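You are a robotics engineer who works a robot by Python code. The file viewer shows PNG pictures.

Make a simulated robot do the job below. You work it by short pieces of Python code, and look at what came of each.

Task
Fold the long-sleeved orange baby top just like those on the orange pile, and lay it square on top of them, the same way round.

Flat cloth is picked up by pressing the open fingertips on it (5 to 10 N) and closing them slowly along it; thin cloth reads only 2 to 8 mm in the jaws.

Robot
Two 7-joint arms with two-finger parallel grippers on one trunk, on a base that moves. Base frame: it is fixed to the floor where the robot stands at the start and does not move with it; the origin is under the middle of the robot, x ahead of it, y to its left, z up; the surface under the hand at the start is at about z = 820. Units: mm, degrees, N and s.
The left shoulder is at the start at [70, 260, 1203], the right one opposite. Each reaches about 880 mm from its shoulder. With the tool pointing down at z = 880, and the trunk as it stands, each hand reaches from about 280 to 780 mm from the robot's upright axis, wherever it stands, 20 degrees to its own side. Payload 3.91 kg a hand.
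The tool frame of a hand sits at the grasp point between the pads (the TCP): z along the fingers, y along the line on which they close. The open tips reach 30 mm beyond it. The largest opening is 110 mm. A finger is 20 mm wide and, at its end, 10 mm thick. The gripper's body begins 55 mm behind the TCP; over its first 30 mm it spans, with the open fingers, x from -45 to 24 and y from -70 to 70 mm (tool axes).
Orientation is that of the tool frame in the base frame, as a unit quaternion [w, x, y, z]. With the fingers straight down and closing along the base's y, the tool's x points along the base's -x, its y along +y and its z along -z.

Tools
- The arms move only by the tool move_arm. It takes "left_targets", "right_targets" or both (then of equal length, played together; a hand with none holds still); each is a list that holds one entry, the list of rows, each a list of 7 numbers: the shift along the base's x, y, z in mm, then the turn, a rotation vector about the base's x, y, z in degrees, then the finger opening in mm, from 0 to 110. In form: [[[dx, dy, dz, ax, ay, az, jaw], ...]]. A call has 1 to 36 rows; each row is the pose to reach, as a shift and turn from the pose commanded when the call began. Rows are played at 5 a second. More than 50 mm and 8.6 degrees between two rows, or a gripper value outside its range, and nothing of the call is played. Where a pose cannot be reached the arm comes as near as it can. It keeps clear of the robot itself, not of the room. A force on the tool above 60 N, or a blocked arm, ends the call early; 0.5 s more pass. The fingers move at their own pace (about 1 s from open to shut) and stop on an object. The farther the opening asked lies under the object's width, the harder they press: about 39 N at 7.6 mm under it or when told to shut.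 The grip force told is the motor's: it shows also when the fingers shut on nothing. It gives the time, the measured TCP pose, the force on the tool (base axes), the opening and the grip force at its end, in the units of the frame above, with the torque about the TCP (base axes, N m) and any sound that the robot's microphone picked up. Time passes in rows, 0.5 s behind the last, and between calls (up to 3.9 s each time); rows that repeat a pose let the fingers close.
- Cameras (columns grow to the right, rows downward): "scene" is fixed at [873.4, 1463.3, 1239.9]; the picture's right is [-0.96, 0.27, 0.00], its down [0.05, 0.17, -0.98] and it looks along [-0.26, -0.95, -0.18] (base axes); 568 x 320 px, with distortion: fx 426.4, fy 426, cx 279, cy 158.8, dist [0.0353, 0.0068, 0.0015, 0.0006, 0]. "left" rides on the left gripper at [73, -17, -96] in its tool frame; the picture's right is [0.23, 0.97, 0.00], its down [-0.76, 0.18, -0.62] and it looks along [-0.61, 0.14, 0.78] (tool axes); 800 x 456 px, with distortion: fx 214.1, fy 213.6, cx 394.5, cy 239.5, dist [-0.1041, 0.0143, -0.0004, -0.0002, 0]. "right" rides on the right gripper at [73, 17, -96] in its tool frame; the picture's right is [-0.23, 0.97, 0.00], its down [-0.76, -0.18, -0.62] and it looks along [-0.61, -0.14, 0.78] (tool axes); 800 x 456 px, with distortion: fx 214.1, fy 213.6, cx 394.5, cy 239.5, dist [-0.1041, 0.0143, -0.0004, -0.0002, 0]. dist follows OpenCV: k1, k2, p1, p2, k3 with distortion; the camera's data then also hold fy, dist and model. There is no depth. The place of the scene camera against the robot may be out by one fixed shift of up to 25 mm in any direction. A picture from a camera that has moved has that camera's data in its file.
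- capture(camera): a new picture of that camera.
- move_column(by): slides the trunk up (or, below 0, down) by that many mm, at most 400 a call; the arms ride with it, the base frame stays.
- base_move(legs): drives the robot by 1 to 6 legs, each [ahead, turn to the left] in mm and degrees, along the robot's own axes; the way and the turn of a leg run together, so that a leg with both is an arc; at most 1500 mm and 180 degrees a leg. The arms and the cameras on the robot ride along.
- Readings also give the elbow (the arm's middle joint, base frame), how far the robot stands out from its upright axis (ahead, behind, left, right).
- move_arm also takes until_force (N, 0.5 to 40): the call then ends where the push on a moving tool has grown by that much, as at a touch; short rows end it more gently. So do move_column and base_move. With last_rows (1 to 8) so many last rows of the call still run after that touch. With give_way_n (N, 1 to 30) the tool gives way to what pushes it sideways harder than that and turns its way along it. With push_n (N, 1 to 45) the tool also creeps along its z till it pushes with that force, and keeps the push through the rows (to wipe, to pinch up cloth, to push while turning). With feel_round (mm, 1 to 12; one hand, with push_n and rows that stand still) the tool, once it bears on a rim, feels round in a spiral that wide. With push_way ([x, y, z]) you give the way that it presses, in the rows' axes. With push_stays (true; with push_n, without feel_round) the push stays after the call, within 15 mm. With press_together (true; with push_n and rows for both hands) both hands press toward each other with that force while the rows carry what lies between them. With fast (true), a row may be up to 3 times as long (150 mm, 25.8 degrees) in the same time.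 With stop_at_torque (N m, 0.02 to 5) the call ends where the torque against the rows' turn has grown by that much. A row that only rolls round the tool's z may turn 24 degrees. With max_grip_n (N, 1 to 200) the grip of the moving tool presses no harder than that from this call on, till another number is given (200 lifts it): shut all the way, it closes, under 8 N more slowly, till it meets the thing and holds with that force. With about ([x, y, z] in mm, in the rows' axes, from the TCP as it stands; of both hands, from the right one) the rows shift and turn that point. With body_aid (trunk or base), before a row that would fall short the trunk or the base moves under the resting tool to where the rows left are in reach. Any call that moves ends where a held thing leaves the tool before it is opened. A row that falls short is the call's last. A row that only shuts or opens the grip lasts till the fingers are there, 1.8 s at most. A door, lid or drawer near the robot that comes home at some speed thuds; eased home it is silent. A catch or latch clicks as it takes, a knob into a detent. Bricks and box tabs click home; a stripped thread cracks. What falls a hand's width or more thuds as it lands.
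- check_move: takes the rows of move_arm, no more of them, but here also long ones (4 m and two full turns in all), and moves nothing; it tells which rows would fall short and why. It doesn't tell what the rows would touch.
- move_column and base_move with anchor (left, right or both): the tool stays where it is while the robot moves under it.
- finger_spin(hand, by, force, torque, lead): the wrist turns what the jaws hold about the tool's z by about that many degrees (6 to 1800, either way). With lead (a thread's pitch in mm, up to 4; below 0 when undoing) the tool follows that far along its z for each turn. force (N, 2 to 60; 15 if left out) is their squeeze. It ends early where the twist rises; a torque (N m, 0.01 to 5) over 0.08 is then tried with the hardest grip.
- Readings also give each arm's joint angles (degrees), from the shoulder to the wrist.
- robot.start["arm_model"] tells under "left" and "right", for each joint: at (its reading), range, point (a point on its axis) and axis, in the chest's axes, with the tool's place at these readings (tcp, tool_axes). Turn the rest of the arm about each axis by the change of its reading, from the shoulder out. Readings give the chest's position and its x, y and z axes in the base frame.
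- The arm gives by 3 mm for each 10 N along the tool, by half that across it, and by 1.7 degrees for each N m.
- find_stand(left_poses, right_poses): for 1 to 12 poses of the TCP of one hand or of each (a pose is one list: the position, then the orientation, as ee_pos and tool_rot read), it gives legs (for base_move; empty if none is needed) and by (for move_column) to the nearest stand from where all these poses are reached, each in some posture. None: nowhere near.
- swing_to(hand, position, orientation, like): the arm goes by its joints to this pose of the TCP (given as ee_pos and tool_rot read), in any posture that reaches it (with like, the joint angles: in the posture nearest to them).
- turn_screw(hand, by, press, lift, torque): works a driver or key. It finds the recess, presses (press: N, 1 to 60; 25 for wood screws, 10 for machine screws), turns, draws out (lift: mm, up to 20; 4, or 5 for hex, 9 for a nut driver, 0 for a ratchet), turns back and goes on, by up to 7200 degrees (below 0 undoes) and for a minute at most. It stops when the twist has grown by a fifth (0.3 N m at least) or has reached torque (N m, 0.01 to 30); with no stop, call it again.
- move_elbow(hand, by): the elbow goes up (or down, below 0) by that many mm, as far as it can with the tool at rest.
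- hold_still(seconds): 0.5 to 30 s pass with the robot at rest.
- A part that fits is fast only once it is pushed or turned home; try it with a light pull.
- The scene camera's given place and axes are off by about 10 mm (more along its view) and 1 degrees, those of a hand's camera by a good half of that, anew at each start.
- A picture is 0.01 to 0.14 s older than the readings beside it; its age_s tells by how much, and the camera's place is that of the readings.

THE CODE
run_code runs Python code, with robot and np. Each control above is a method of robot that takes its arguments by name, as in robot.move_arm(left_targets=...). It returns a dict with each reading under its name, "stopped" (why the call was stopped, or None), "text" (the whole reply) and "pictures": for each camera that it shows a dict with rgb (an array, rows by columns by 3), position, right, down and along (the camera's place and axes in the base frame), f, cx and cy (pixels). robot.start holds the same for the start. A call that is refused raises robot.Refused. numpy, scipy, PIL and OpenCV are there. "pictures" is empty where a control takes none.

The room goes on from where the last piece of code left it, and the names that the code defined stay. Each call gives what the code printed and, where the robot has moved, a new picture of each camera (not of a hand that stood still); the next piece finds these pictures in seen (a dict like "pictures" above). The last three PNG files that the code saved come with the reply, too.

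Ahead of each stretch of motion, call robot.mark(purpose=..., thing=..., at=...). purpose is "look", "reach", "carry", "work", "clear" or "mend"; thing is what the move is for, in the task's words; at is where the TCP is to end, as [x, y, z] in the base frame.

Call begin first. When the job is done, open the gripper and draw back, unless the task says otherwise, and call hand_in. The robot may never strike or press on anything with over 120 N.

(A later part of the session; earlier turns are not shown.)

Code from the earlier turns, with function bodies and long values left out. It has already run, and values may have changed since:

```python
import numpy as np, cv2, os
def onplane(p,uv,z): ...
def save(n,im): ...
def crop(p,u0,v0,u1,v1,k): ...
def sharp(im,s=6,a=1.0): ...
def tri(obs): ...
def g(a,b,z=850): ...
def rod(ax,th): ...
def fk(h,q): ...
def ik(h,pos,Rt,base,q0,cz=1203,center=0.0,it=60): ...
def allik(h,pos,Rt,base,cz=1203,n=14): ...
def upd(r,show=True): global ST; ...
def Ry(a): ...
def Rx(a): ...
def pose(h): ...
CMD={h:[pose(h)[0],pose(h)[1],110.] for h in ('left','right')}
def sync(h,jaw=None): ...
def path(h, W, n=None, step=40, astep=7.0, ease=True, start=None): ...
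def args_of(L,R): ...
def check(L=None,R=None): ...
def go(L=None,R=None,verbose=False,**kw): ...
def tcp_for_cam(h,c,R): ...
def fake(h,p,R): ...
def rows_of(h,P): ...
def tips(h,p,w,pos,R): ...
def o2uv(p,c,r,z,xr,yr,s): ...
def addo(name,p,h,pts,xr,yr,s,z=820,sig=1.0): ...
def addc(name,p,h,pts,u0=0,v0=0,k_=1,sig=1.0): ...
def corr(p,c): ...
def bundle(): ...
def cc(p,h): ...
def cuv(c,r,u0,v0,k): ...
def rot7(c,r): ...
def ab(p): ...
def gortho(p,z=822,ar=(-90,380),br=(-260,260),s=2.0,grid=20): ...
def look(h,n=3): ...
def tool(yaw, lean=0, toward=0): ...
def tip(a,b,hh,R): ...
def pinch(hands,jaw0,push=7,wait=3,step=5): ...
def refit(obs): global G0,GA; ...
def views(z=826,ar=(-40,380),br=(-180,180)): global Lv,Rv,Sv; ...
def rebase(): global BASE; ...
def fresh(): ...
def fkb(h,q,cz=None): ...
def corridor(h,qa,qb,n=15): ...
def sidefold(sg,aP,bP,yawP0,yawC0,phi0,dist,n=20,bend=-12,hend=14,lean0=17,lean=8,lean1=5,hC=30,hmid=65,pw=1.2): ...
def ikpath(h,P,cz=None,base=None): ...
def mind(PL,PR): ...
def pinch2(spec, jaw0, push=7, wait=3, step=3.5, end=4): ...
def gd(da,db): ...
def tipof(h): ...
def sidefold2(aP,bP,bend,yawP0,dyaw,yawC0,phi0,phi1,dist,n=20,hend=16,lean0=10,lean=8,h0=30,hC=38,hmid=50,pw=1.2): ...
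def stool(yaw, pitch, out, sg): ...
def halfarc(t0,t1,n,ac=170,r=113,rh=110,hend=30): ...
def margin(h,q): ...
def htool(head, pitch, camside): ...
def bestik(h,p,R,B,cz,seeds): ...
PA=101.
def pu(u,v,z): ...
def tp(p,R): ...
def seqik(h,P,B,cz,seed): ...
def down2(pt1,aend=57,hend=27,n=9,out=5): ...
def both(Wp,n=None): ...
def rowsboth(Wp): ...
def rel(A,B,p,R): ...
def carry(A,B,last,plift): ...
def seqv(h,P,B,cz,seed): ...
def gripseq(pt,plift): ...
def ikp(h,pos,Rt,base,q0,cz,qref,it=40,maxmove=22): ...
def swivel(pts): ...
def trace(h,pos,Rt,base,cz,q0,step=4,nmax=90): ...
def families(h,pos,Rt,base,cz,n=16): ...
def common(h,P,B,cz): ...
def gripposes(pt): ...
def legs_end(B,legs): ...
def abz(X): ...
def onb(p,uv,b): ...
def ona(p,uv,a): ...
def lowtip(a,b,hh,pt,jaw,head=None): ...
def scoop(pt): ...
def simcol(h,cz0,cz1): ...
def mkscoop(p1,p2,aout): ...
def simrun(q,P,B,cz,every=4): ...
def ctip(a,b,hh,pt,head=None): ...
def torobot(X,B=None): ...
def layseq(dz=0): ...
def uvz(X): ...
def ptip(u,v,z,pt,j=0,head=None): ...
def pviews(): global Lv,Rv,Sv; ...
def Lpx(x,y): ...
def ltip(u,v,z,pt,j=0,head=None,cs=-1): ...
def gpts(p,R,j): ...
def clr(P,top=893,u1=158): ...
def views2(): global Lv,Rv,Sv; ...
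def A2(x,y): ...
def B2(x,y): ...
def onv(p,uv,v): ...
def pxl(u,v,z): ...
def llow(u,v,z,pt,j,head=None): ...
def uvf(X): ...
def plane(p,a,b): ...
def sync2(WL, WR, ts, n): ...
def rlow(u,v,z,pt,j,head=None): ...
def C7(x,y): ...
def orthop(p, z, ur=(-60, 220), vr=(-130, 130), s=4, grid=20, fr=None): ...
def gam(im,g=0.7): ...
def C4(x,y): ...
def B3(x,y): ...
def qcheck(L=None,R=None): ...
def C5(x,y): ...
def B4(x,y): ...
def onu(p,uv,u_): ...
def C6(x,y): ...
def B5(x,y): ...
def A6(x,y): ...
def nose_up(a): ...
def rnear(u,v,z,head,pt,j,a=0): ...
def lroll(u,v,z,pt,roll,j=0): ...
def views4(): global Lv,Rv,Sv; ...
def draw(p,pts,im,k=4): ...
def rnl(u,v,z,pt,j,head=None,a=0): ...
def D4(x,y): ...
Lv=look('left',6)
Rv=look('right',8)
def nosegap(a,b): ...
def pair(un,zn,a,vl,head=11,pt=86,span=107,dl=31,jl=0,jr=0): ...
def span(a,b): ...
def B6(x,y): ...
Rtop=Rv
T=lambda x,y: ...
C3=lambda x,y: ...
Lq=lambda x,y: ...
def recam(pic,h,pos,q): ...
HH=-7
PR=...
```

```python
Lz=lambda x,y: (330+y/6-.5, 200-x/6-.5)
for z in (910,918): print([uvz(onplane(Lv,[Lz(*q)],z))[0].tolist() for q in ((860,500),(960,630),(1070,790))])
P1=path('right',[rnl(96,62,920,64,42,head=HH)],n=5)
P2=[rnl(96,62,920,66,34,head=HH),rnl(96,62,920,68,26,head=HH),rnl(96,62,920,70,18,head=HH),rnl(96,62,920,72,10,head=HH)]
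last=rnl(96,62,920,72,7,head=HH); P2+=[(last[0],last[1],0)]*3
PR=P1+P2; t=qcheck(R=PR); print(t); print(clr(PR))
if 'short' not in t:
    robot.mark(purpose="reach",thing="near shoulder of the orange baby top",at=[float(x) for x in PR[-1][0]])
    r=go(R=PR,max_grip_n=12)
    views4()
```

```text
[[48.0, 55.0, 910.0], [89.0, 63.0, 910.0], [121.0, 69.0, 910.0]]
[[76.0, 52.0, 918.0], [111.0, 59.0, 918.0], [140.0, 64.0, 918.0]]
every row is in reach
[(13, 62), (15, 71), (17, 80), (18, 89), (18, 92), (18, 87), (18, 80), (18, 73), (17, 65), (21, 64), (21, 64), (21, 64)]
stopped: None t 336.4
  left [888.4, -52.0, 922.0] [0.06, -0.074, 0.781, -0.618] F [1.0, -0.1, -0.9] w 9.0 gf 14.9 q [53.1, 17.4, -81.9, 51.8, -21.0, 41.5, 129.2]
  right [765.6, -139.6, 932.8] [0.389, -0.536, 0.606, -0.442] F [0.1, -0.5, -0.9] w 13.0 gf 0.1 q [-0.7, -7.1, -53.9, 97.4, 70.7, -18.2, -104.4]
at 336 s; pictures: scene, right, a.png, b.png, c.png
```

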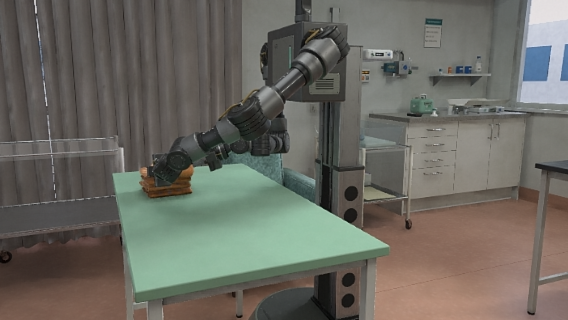

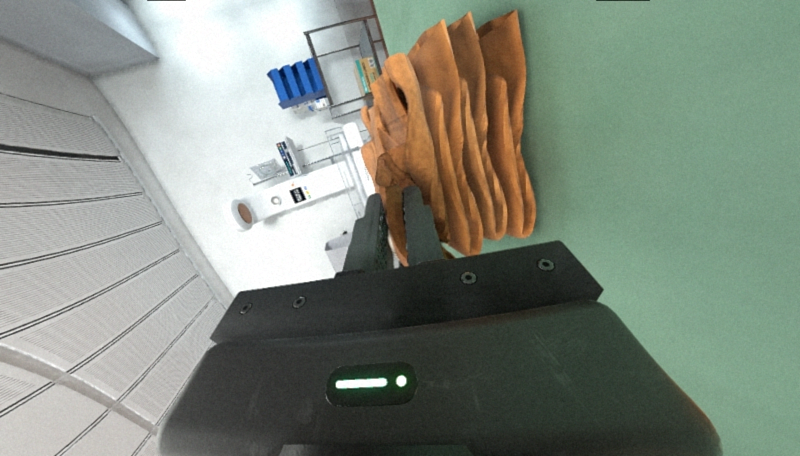

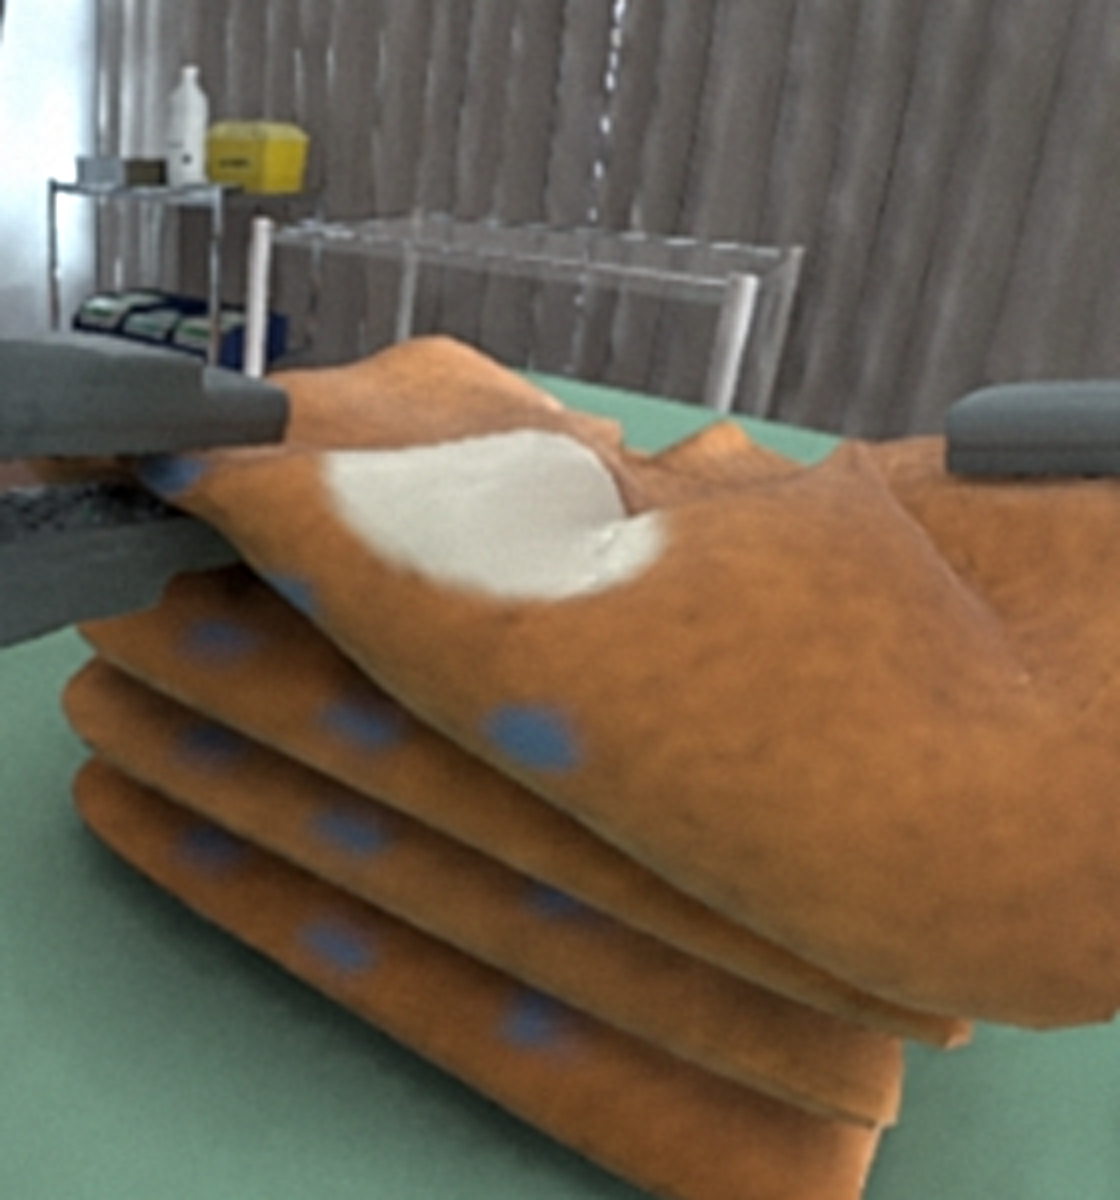

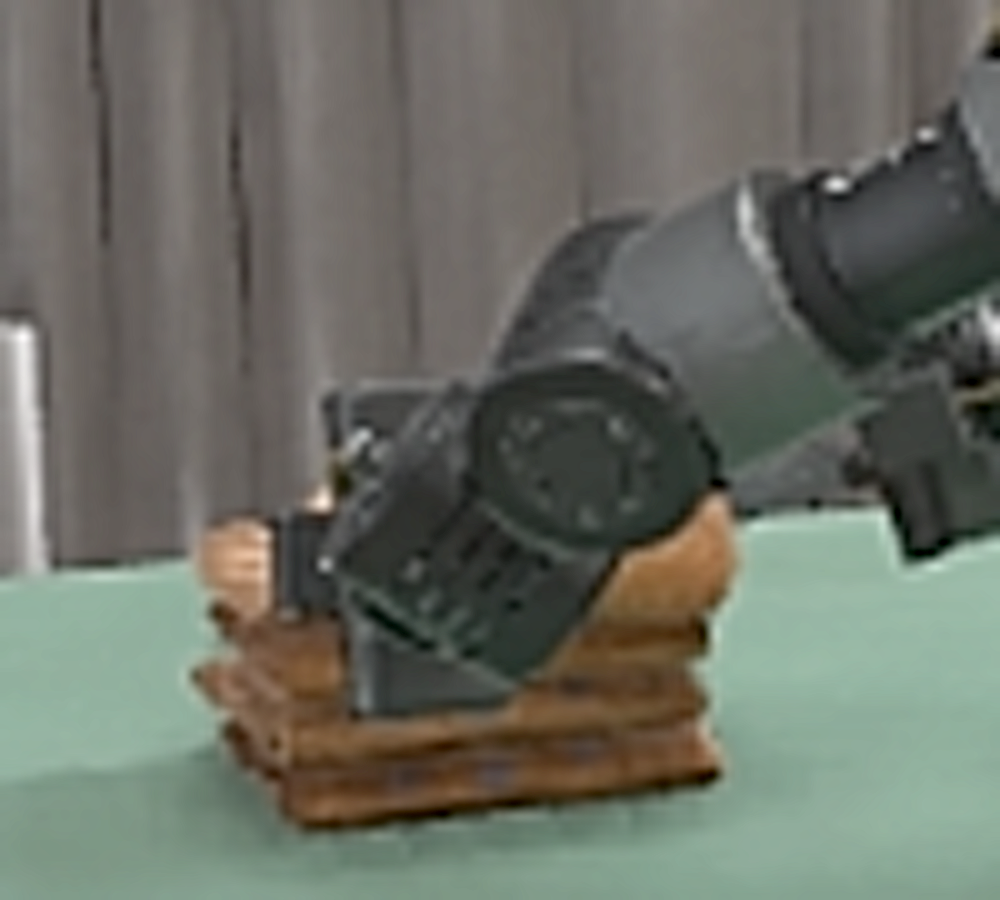

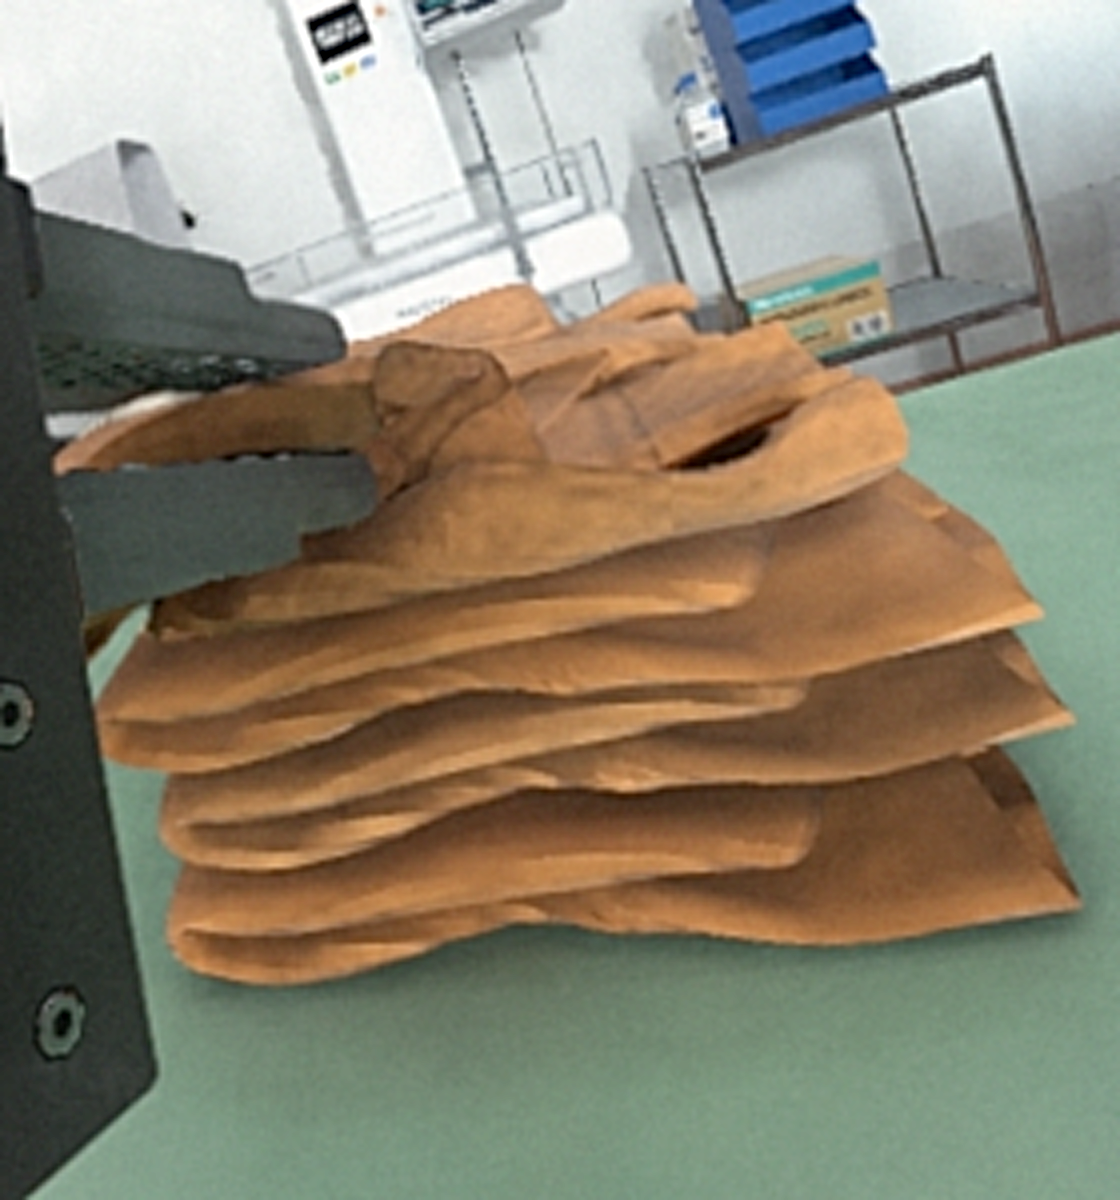

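```python
Rl=CMD['left'][1]; p=CMD['left'][0]
ul,vl_,zl=uvz(p+Rl.apply([0,9/2,30]))[0]; print(ul,vl_,zl)
op=[llow(ul,vl_,zl,78,16),llow(ul,vl_,zl,79,24),llow(ul,vl_,zl,80,30),llow(ul,vl_,zl,80,30)]
W=[llow(ul+25,vl_,zl-1,80,30),llow(ul+52,vl_,zl+2,78,30),ltip(200,-45,965,62,45),ltip(150,-40,1010,40,60)]
P2=path('left',W,start=op[-1],step=22,astep=7)
PL=op+P2; PR=[tuple(CMD['right'])]*len(PL)
print(len(PL)); print(qcheck(L=PL,R=PR)); print(clr(PL))
print([uvz(p+R.apply([0,j/2,30]))[0].tolist() for p,R,j in PL])
```

```text
139.0 -49.0 911.0
16
every row is in reach
[(8, 49), (8, 51), (7, 53), (7, 53), (8, 52), (7, 52), (19, 53), (37, 59), (48, 79), (63, 108), (76, 122), (82, 134), (87, 146), (89, 156), (92, 163), (93, 165)]
[[139.0, -49.0, 911.0], [139.0, -49.0, 911.0], [139.0, -49.0, 911.0], [139.0, -49.0, 911.0], [143.0, -49.0, 911.0], [155.0, -49.0, 910.0], [174.0, -49.0, 910.0], [192.0, -49.0, 913.0], [200.0, -47.0, 921.0], [207.0, -45.0, 937.0], [212.0, -45.0, 950.0], [209.0, -44.0, 961.0], [201.0, -43.0, 972.0], [187.0, -41.0, 982.0], [177.0, -40.0, 989.0], [173.0, -40.0, 991.0]]
at 336 s; pictures: scene
```

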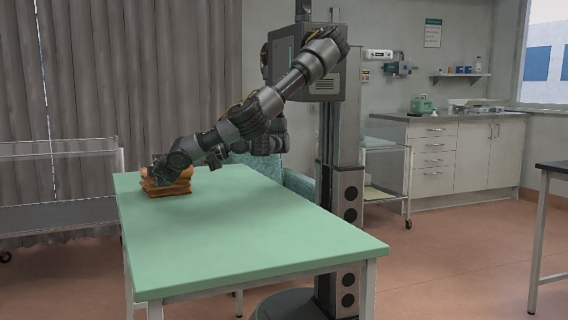

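```python
op=[llow(ul,vl_,zl,78,16),llow(ul,vl_,zl-1,79,24),llow(ul,vl_,zl-2,80,30),llow(ul,vl_,zl-2,80,30)]
W=[llow(ul+25,vl_,zl-3,80,30),llow(ul+55,vl_,zl-2,79,30),ltip(205,-45,965,62,45),ltip(150,-40,1010,40,60)]
P2=path('left',W,start=op[-1],step=20,astep=7)
PL=op+P2; PR=[tuple(CMD['right'])]*len(PL)
t=qcheck(L=PL,R=PR); print(t,min(c[0] for c in clr(PL)))
if 'short' not in t:
    robot.mark(purpose="clear",thing="far fold corner of the orange baby top",at=[float(x) for x in PL[-1][0]])
    r=go(L=PL,R=PR)
    views4()
    save('a.png',orthop(Lv,912,ur=(-40,200),vr=(-140,140)))
```

```text
every row is in reach 5
stopped: None t 340.3
  left [879.3, -51.3, 1032.7] [0.031, -0.091, 0.936, -0.34] F [1.0, -0.3, -1.1] w 60.0 gf 0.1 q [77.0, 20.3, -87.4, 79.4, -50.4, 7.2, 152.5]
  right [765.7, -139.2, 932.5] [0.389, -0.536, 0.605, -0.442] F [0.1, 0.1, -1.0] w 4.3 gf 13.8 q [-0.7, -7.1, -53.8, 97.1, 70.6, -18.1, -104.2]
at 340 s; pictures: scene, right, left, b.png, c.png, a.png
```

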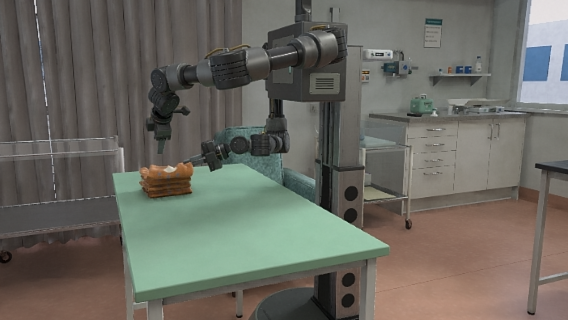

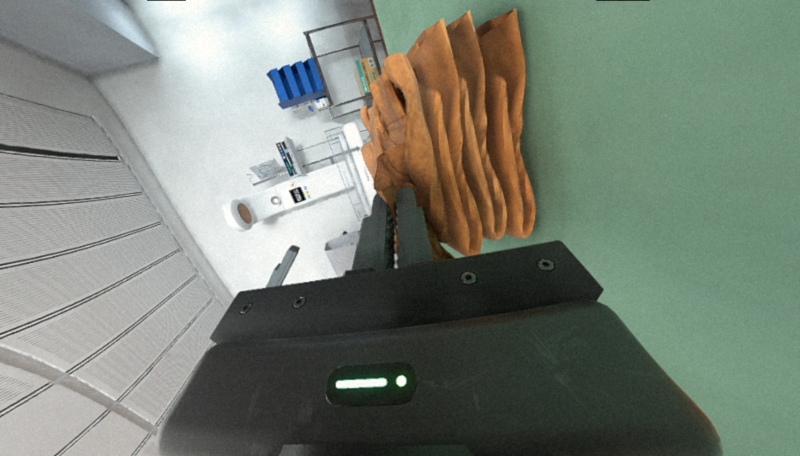

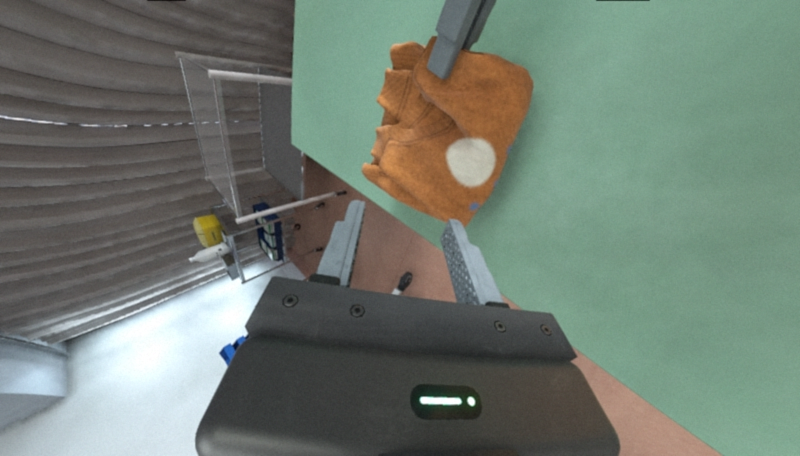

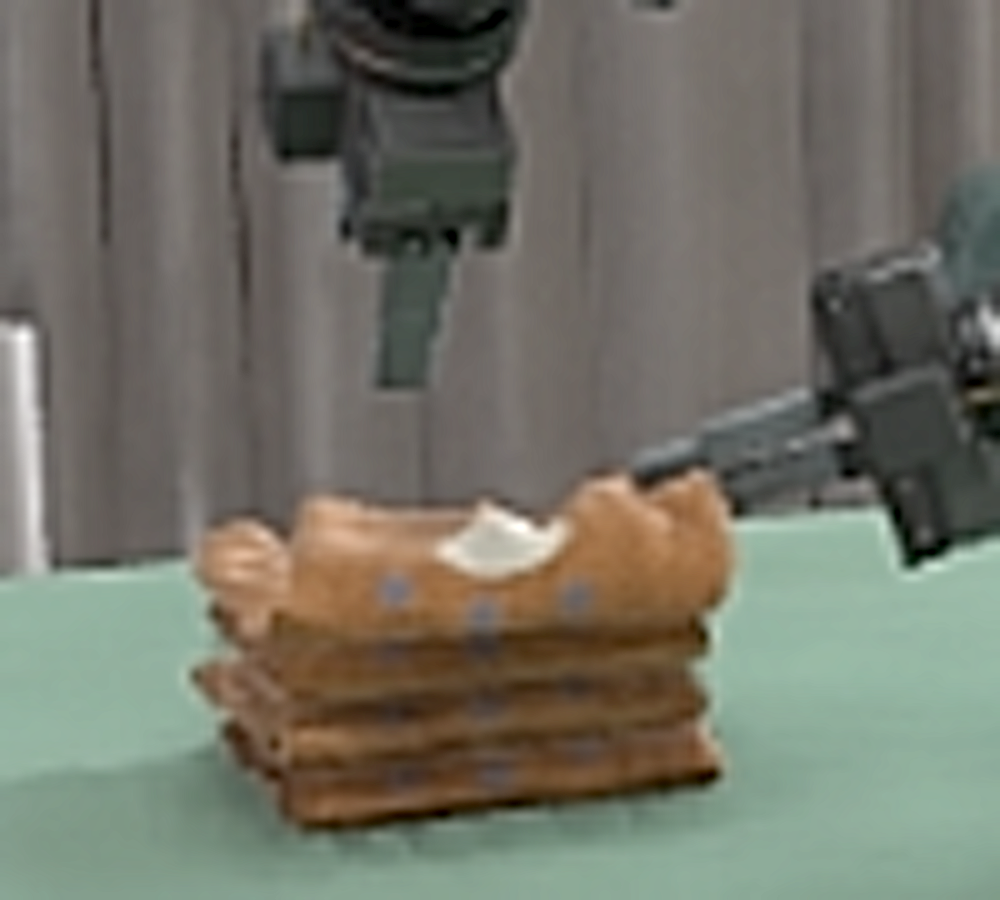

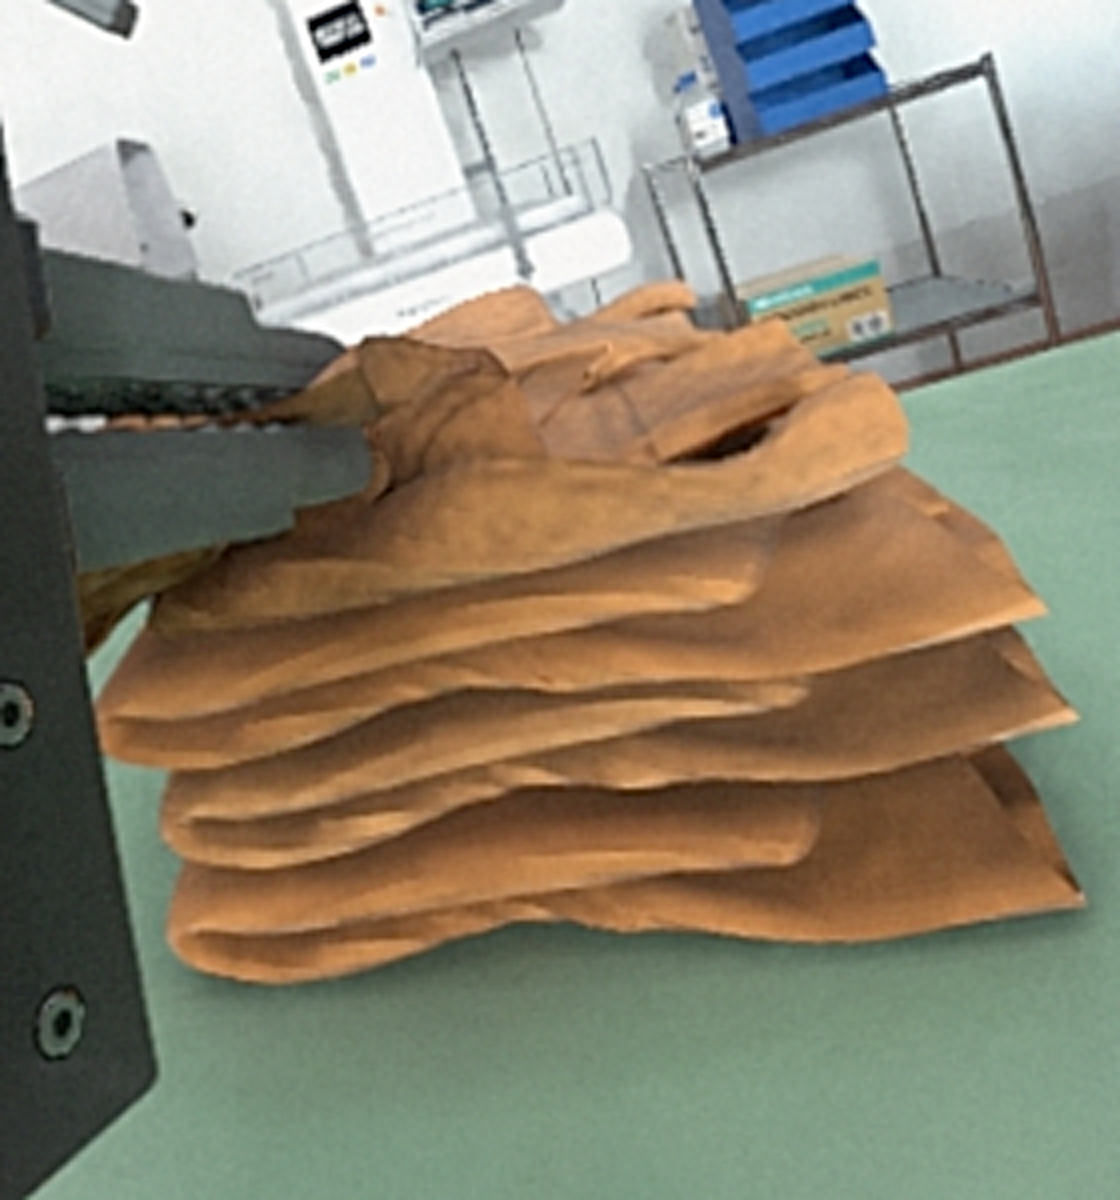

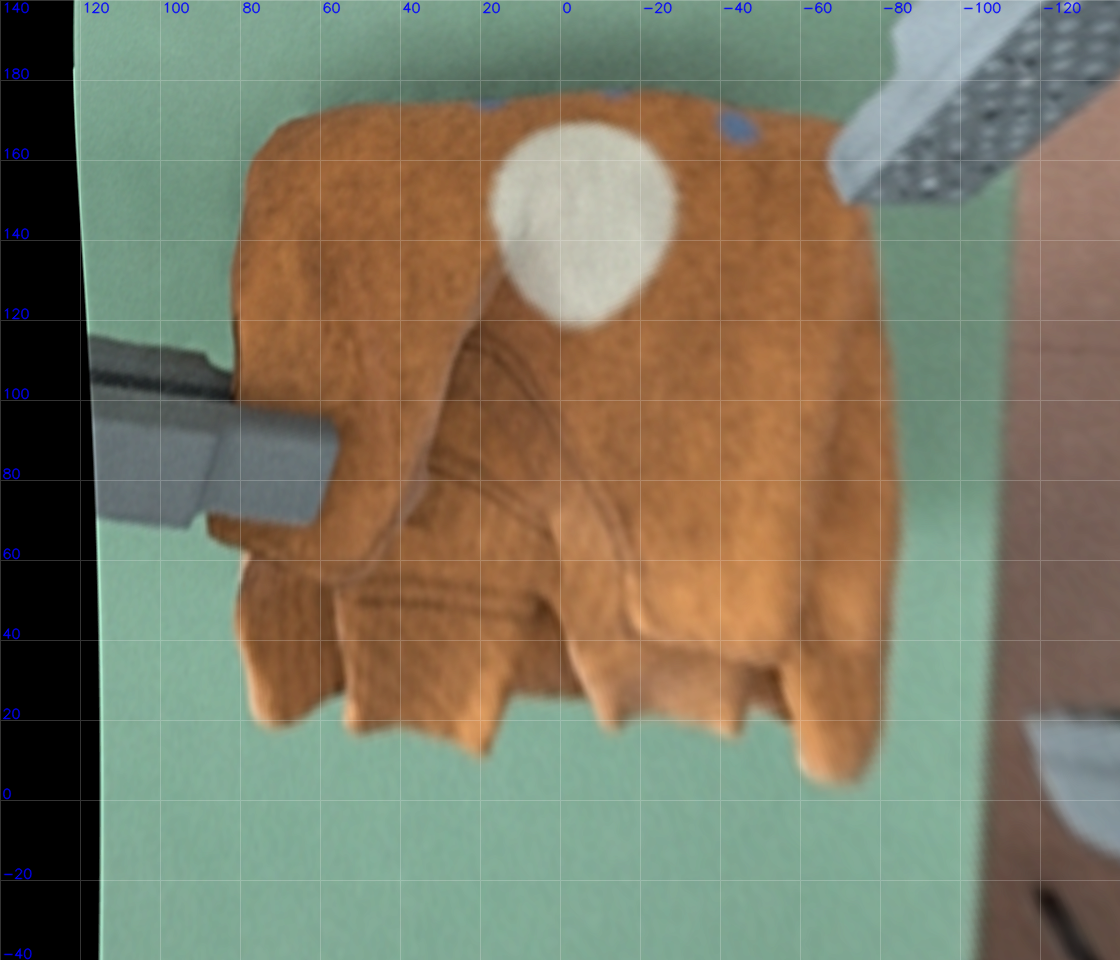

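```python
Lv=look('left',6); Rv=look('right',4)
save('a.png',gam(cv2.rotate(sharp(crop(Lv,350,20,550,230,6),7,0.8),cv2.ROTATE_90_CLOCKWISE),0.85))
save('c.png',gam(cv2.rotate(sharp(crop(Rv,345,45,445,225,9),9,0.7),cv2.ROTATE_90_CLOCKWISE),0.75))
print(uvz(Lv['position']),uvz(Rv['position']),uvz(tipof('right')))
```

```text
[[ 213.   41. 1126.]] [[ 70. 205. 948.]] [[ 96.  61. 923.]]
at 340 s; pictures: a.png, c.png
```

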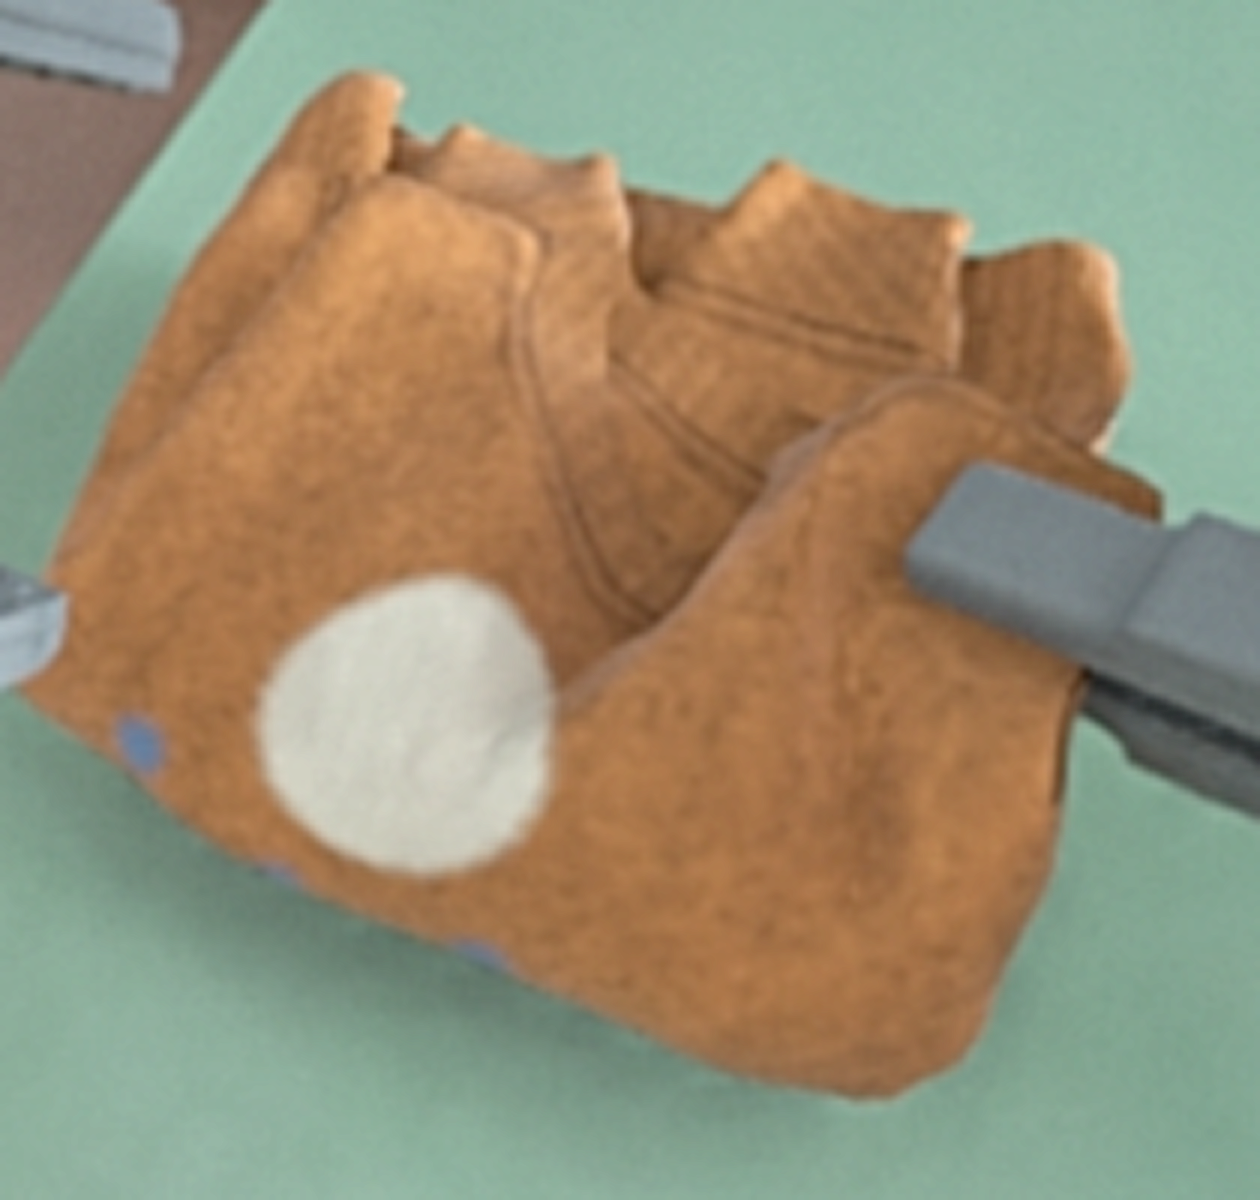

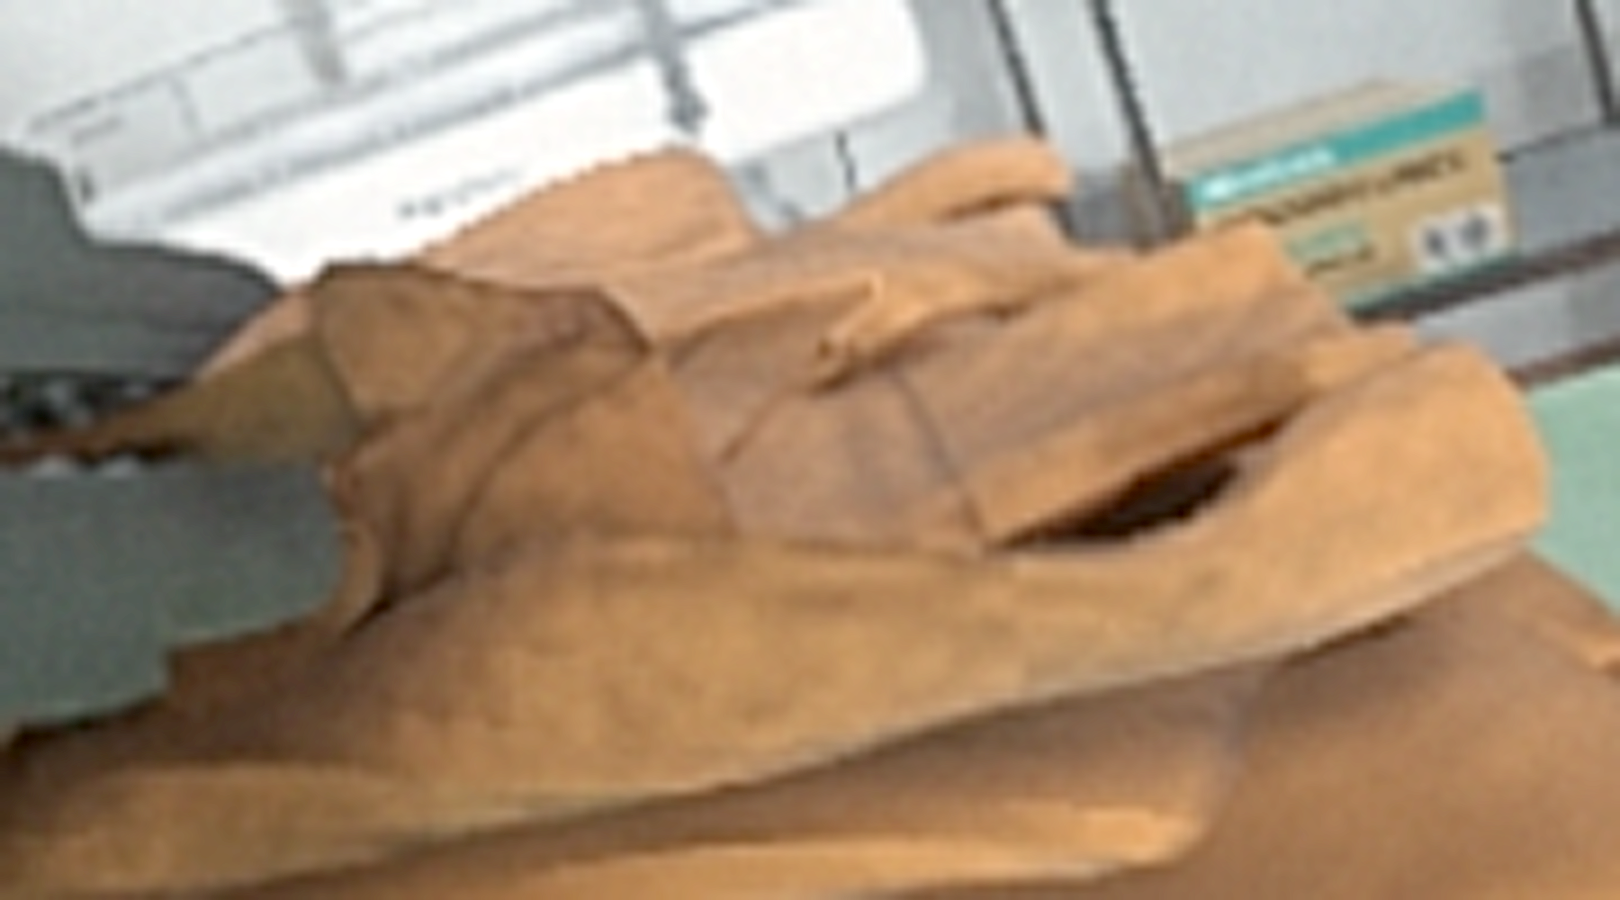

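```python
PR=path('right',[rnear(90,66,938,-3,76,0),rnear(76,70,942,4,80,0),rnear(63,70,936,11,82,0)],n=11)
t=qcheck(R=PR); print(t,clr(PR))
if 'short' not in t:
    robot.mark(purpose="work",thing="neck half of the orange baby top",at=[float(x) for x in PR[-1][0]])
    r=go(R=PR)
    views4()
    save('a.png',orthop(Lv,912,ur=(-40,200),vr=(-140,140)))
```

```text
every row is in reach [(23, 65), (27, 68), (33, 72), (34, 71), (35, 71), (37, 70), (37, 69), (36, 67), (33, 63), (31, 61), (31, 60)]
stopped: None t 343.0
  left [879.3, -51.7, 1032.8] [0.031, -0.091, 0.936, -0.34] F [1.1, -0.4, -0.8] w 60.0 gf 0.0 q [77.0, 20.3, -87.4, 79.4, -50.4, 7.2, 152.5]
  right [761.9, -182.9, 940.4] [-0.505, 0.582, -0.481, 0.417] F [0.5, 0.4, -1.3] w 4.3 gf 13.6 q [-1.0, 14.7, -58.2, 107.1, 53.8, -15.9, -89.2]
at 343 s; pictures: scene, right, b.png, c.png, a.png
```

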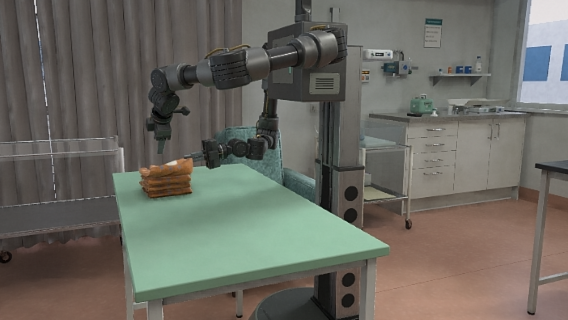

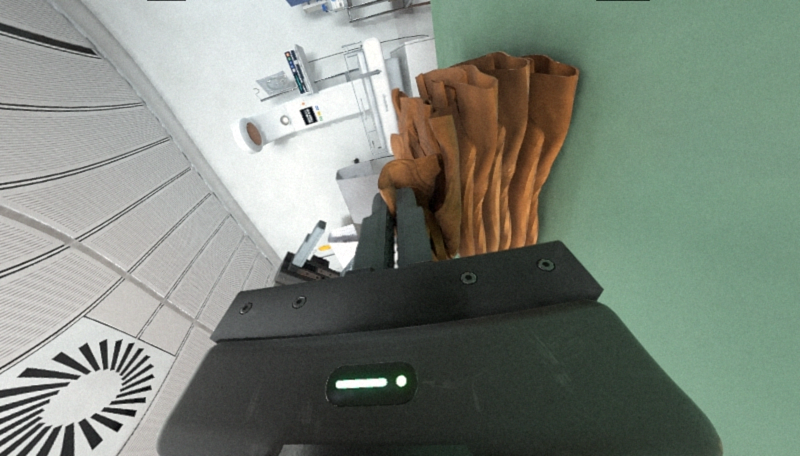

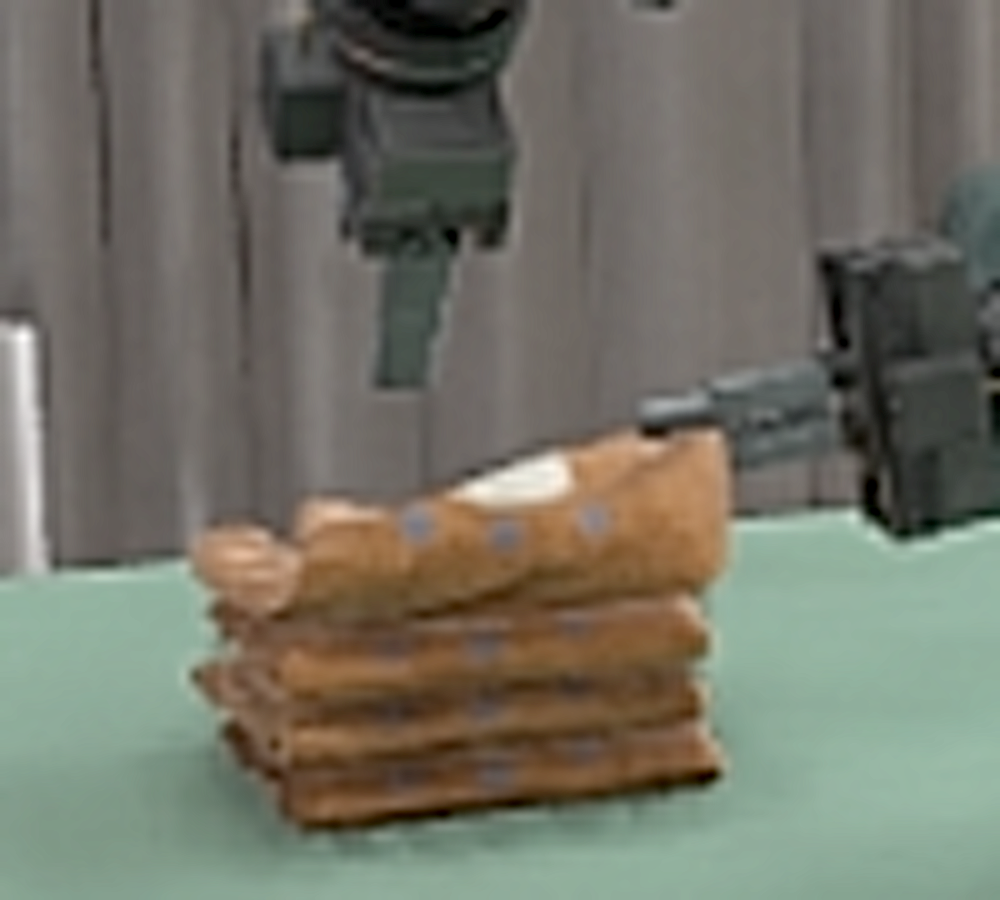

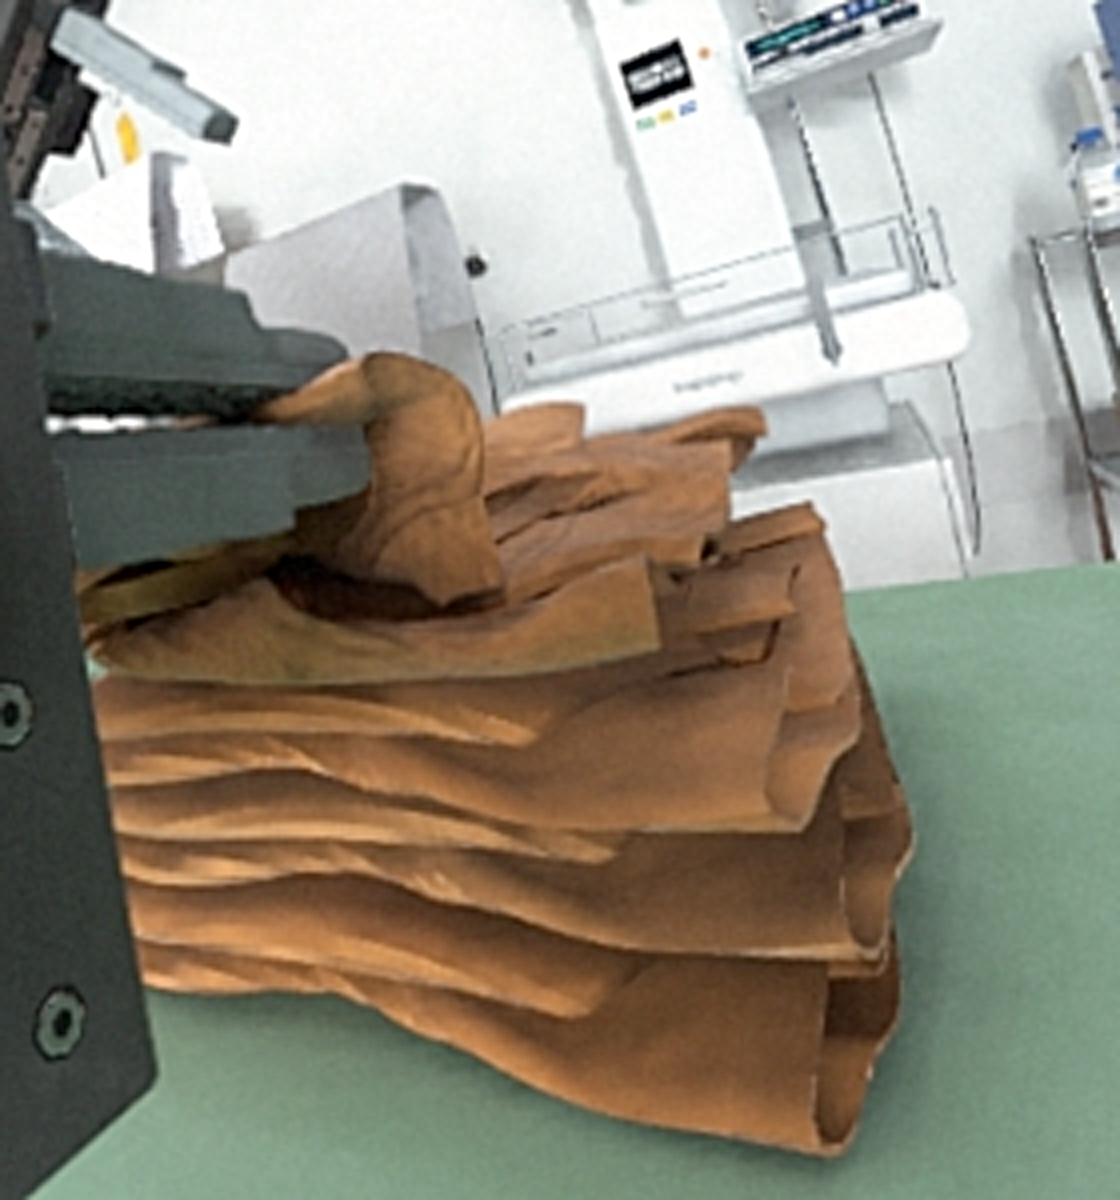

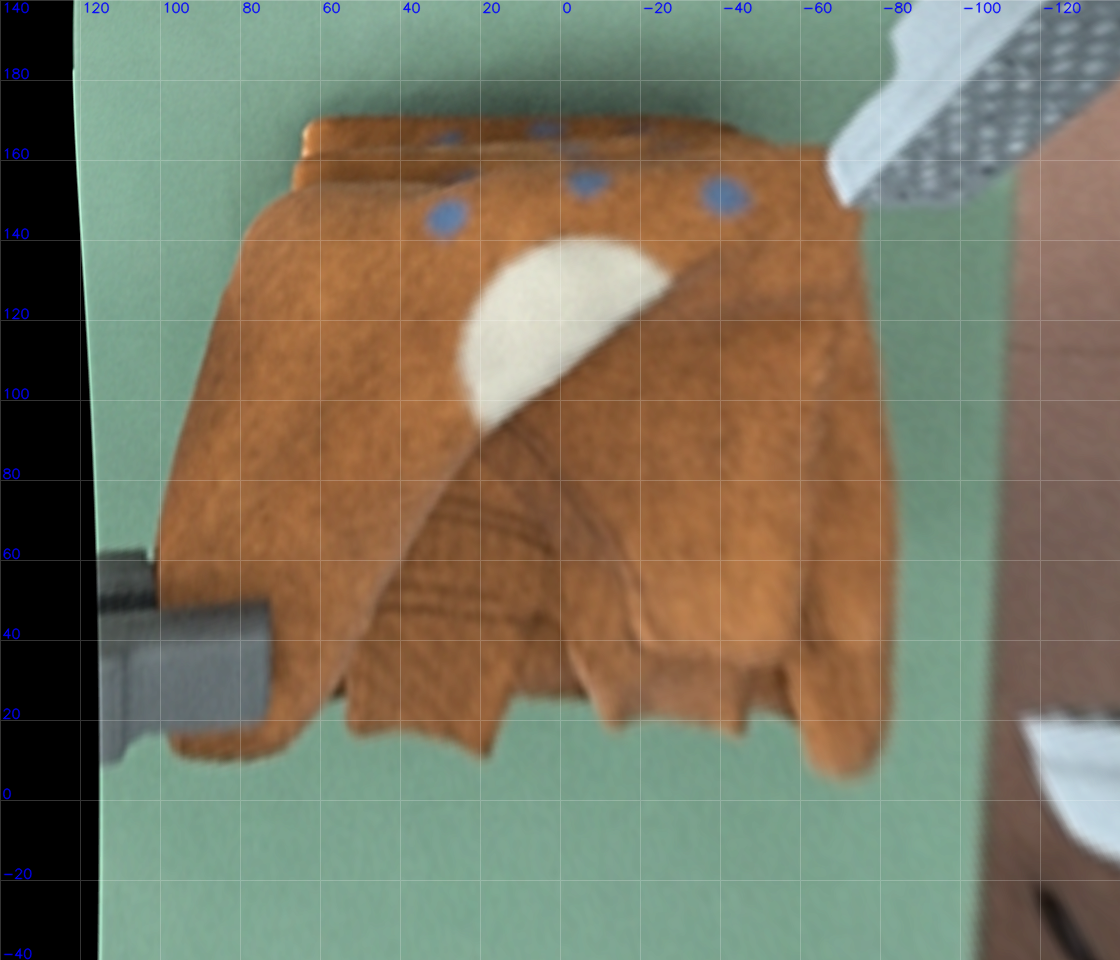

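```python
print([j['range'] for j in robot.start['arm_model']['left']['joints']] if 'joints' in robot.start['arm_model']['left'] else robot.start['arm_model']['left'])
Lq=lambda x,y: None
for hd in (PA-180,PA-165,PA-150,PA-195):
  for pt in (30,20):
    W=[ltip(75,-25,965,pt+3,10,head=hd),ltip(48,-24,935,pt,0,head=hd),ltip(48,-24,912,pt,0,head=hd),ltip(37,-56,912,pt,0,head=hd)]
    PL=path('left',W,step=25)
    print(hd,pt,len(PL),qcheck(L=PL)[:200])
```

```text
{'at': [-31.52, 146.08, 37.28, 111.97, -61.15, 37.47, 155.45], 'range': [[-66.0, 170.0], [-23.0, 147.0], [-147.0, 147.0], [2.0, 144.0], [-84.0, 84.0], [-115.0, 115.0], [-172.0, 172.0]], 'point': [[69.8, 187.7, 0.1], [69.8, 260.0, 0.1], [119.0, 323.4, 80.4], [260.4, 455.6, 263.9], [429.2, 309.2, 193.8], [472.1, 328.8, 132.2], [472.1, 328.8, 77.2]], 'axis': [[0.0, -1.0, -0.0001], [0.8525, 0.0001, -0.5227], [-0.4337, -0.558, -0.7075], [0.2843, 0.6603, -0.6951], [-0.7222, -0.3294, -0.6083], [-0.4152, 0.9097, 0.0003], [0.0002, -0.0002, 1.0]], 'slides': [False, False, False, False, False, False, False], 'tcp': [472.0, 328.8, -57.8], 'tool_axes': [[-1.0, 0.0002, 0.0002], [0.0002, 1.0, 0.0002], [-0.0002, 0.0002, -1.0]]}
-79.0 30 11 every row is in reach
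-79.0 20 11 every row is in reach
-64.0 30 11 every row is in reach
-64.0 20 11 every row is in reach
-49.0 30 12 every row is in reach
-49.0 20 13 every row is in reach
-94.0 30 11 every row is in reach
-94.0 20 11 every row is in reach
at 343 s; pictures: scene
```

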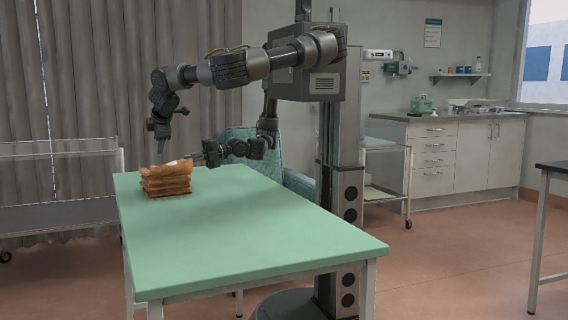

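```python
W=[ltip(80,-26,968,29,10),ltip(50,-24,935,25,0),ltip(49,-24,911,25,0)]
PL=path('left',W,step=20); t=qcheck(L=PL); print(len(PL),t,clr(PL))
if 'short' not in t:
    robot.mark(purpose="reach",thing="far shoulder of the orange baby top",at=[float(x) for x in PL[-1][0]])
    r=go(L=PL)
    views4()
    save('a.png',orthop(Lv,910,ur=(-40,200),vr=(-140,140)))
```

```text
11 every row is in reach [(92, 165), (89, 163), (86, 160), (81, 155), (75, 149), (67, 141), (57, 131), (45, 119), (30, 104), (18, 92), (14, 88)]
stopped: None t 345.7
  left [883.4, -160.1, 938.4] [0.02, -0.094, 0.972, -0.214] F [1.0, 0.6, -0.7] w 21.2 gf 0.0 q [74.9, -6.5, -98.0, 49.7, -53.9, 4.6, 151.2]
  right [762.0, -182.7, 940.6] [-0.505, 0.582, -0.481, 0.418] F [0.4, 0.2, -1.3] w 4.3 gf 13.0 q [-1.0, 14.7, -58.2, 106.9, 53.9, -15.8, -89.1]
at 347 s; pictures: scene, left, b.png, c.png, a.png
```

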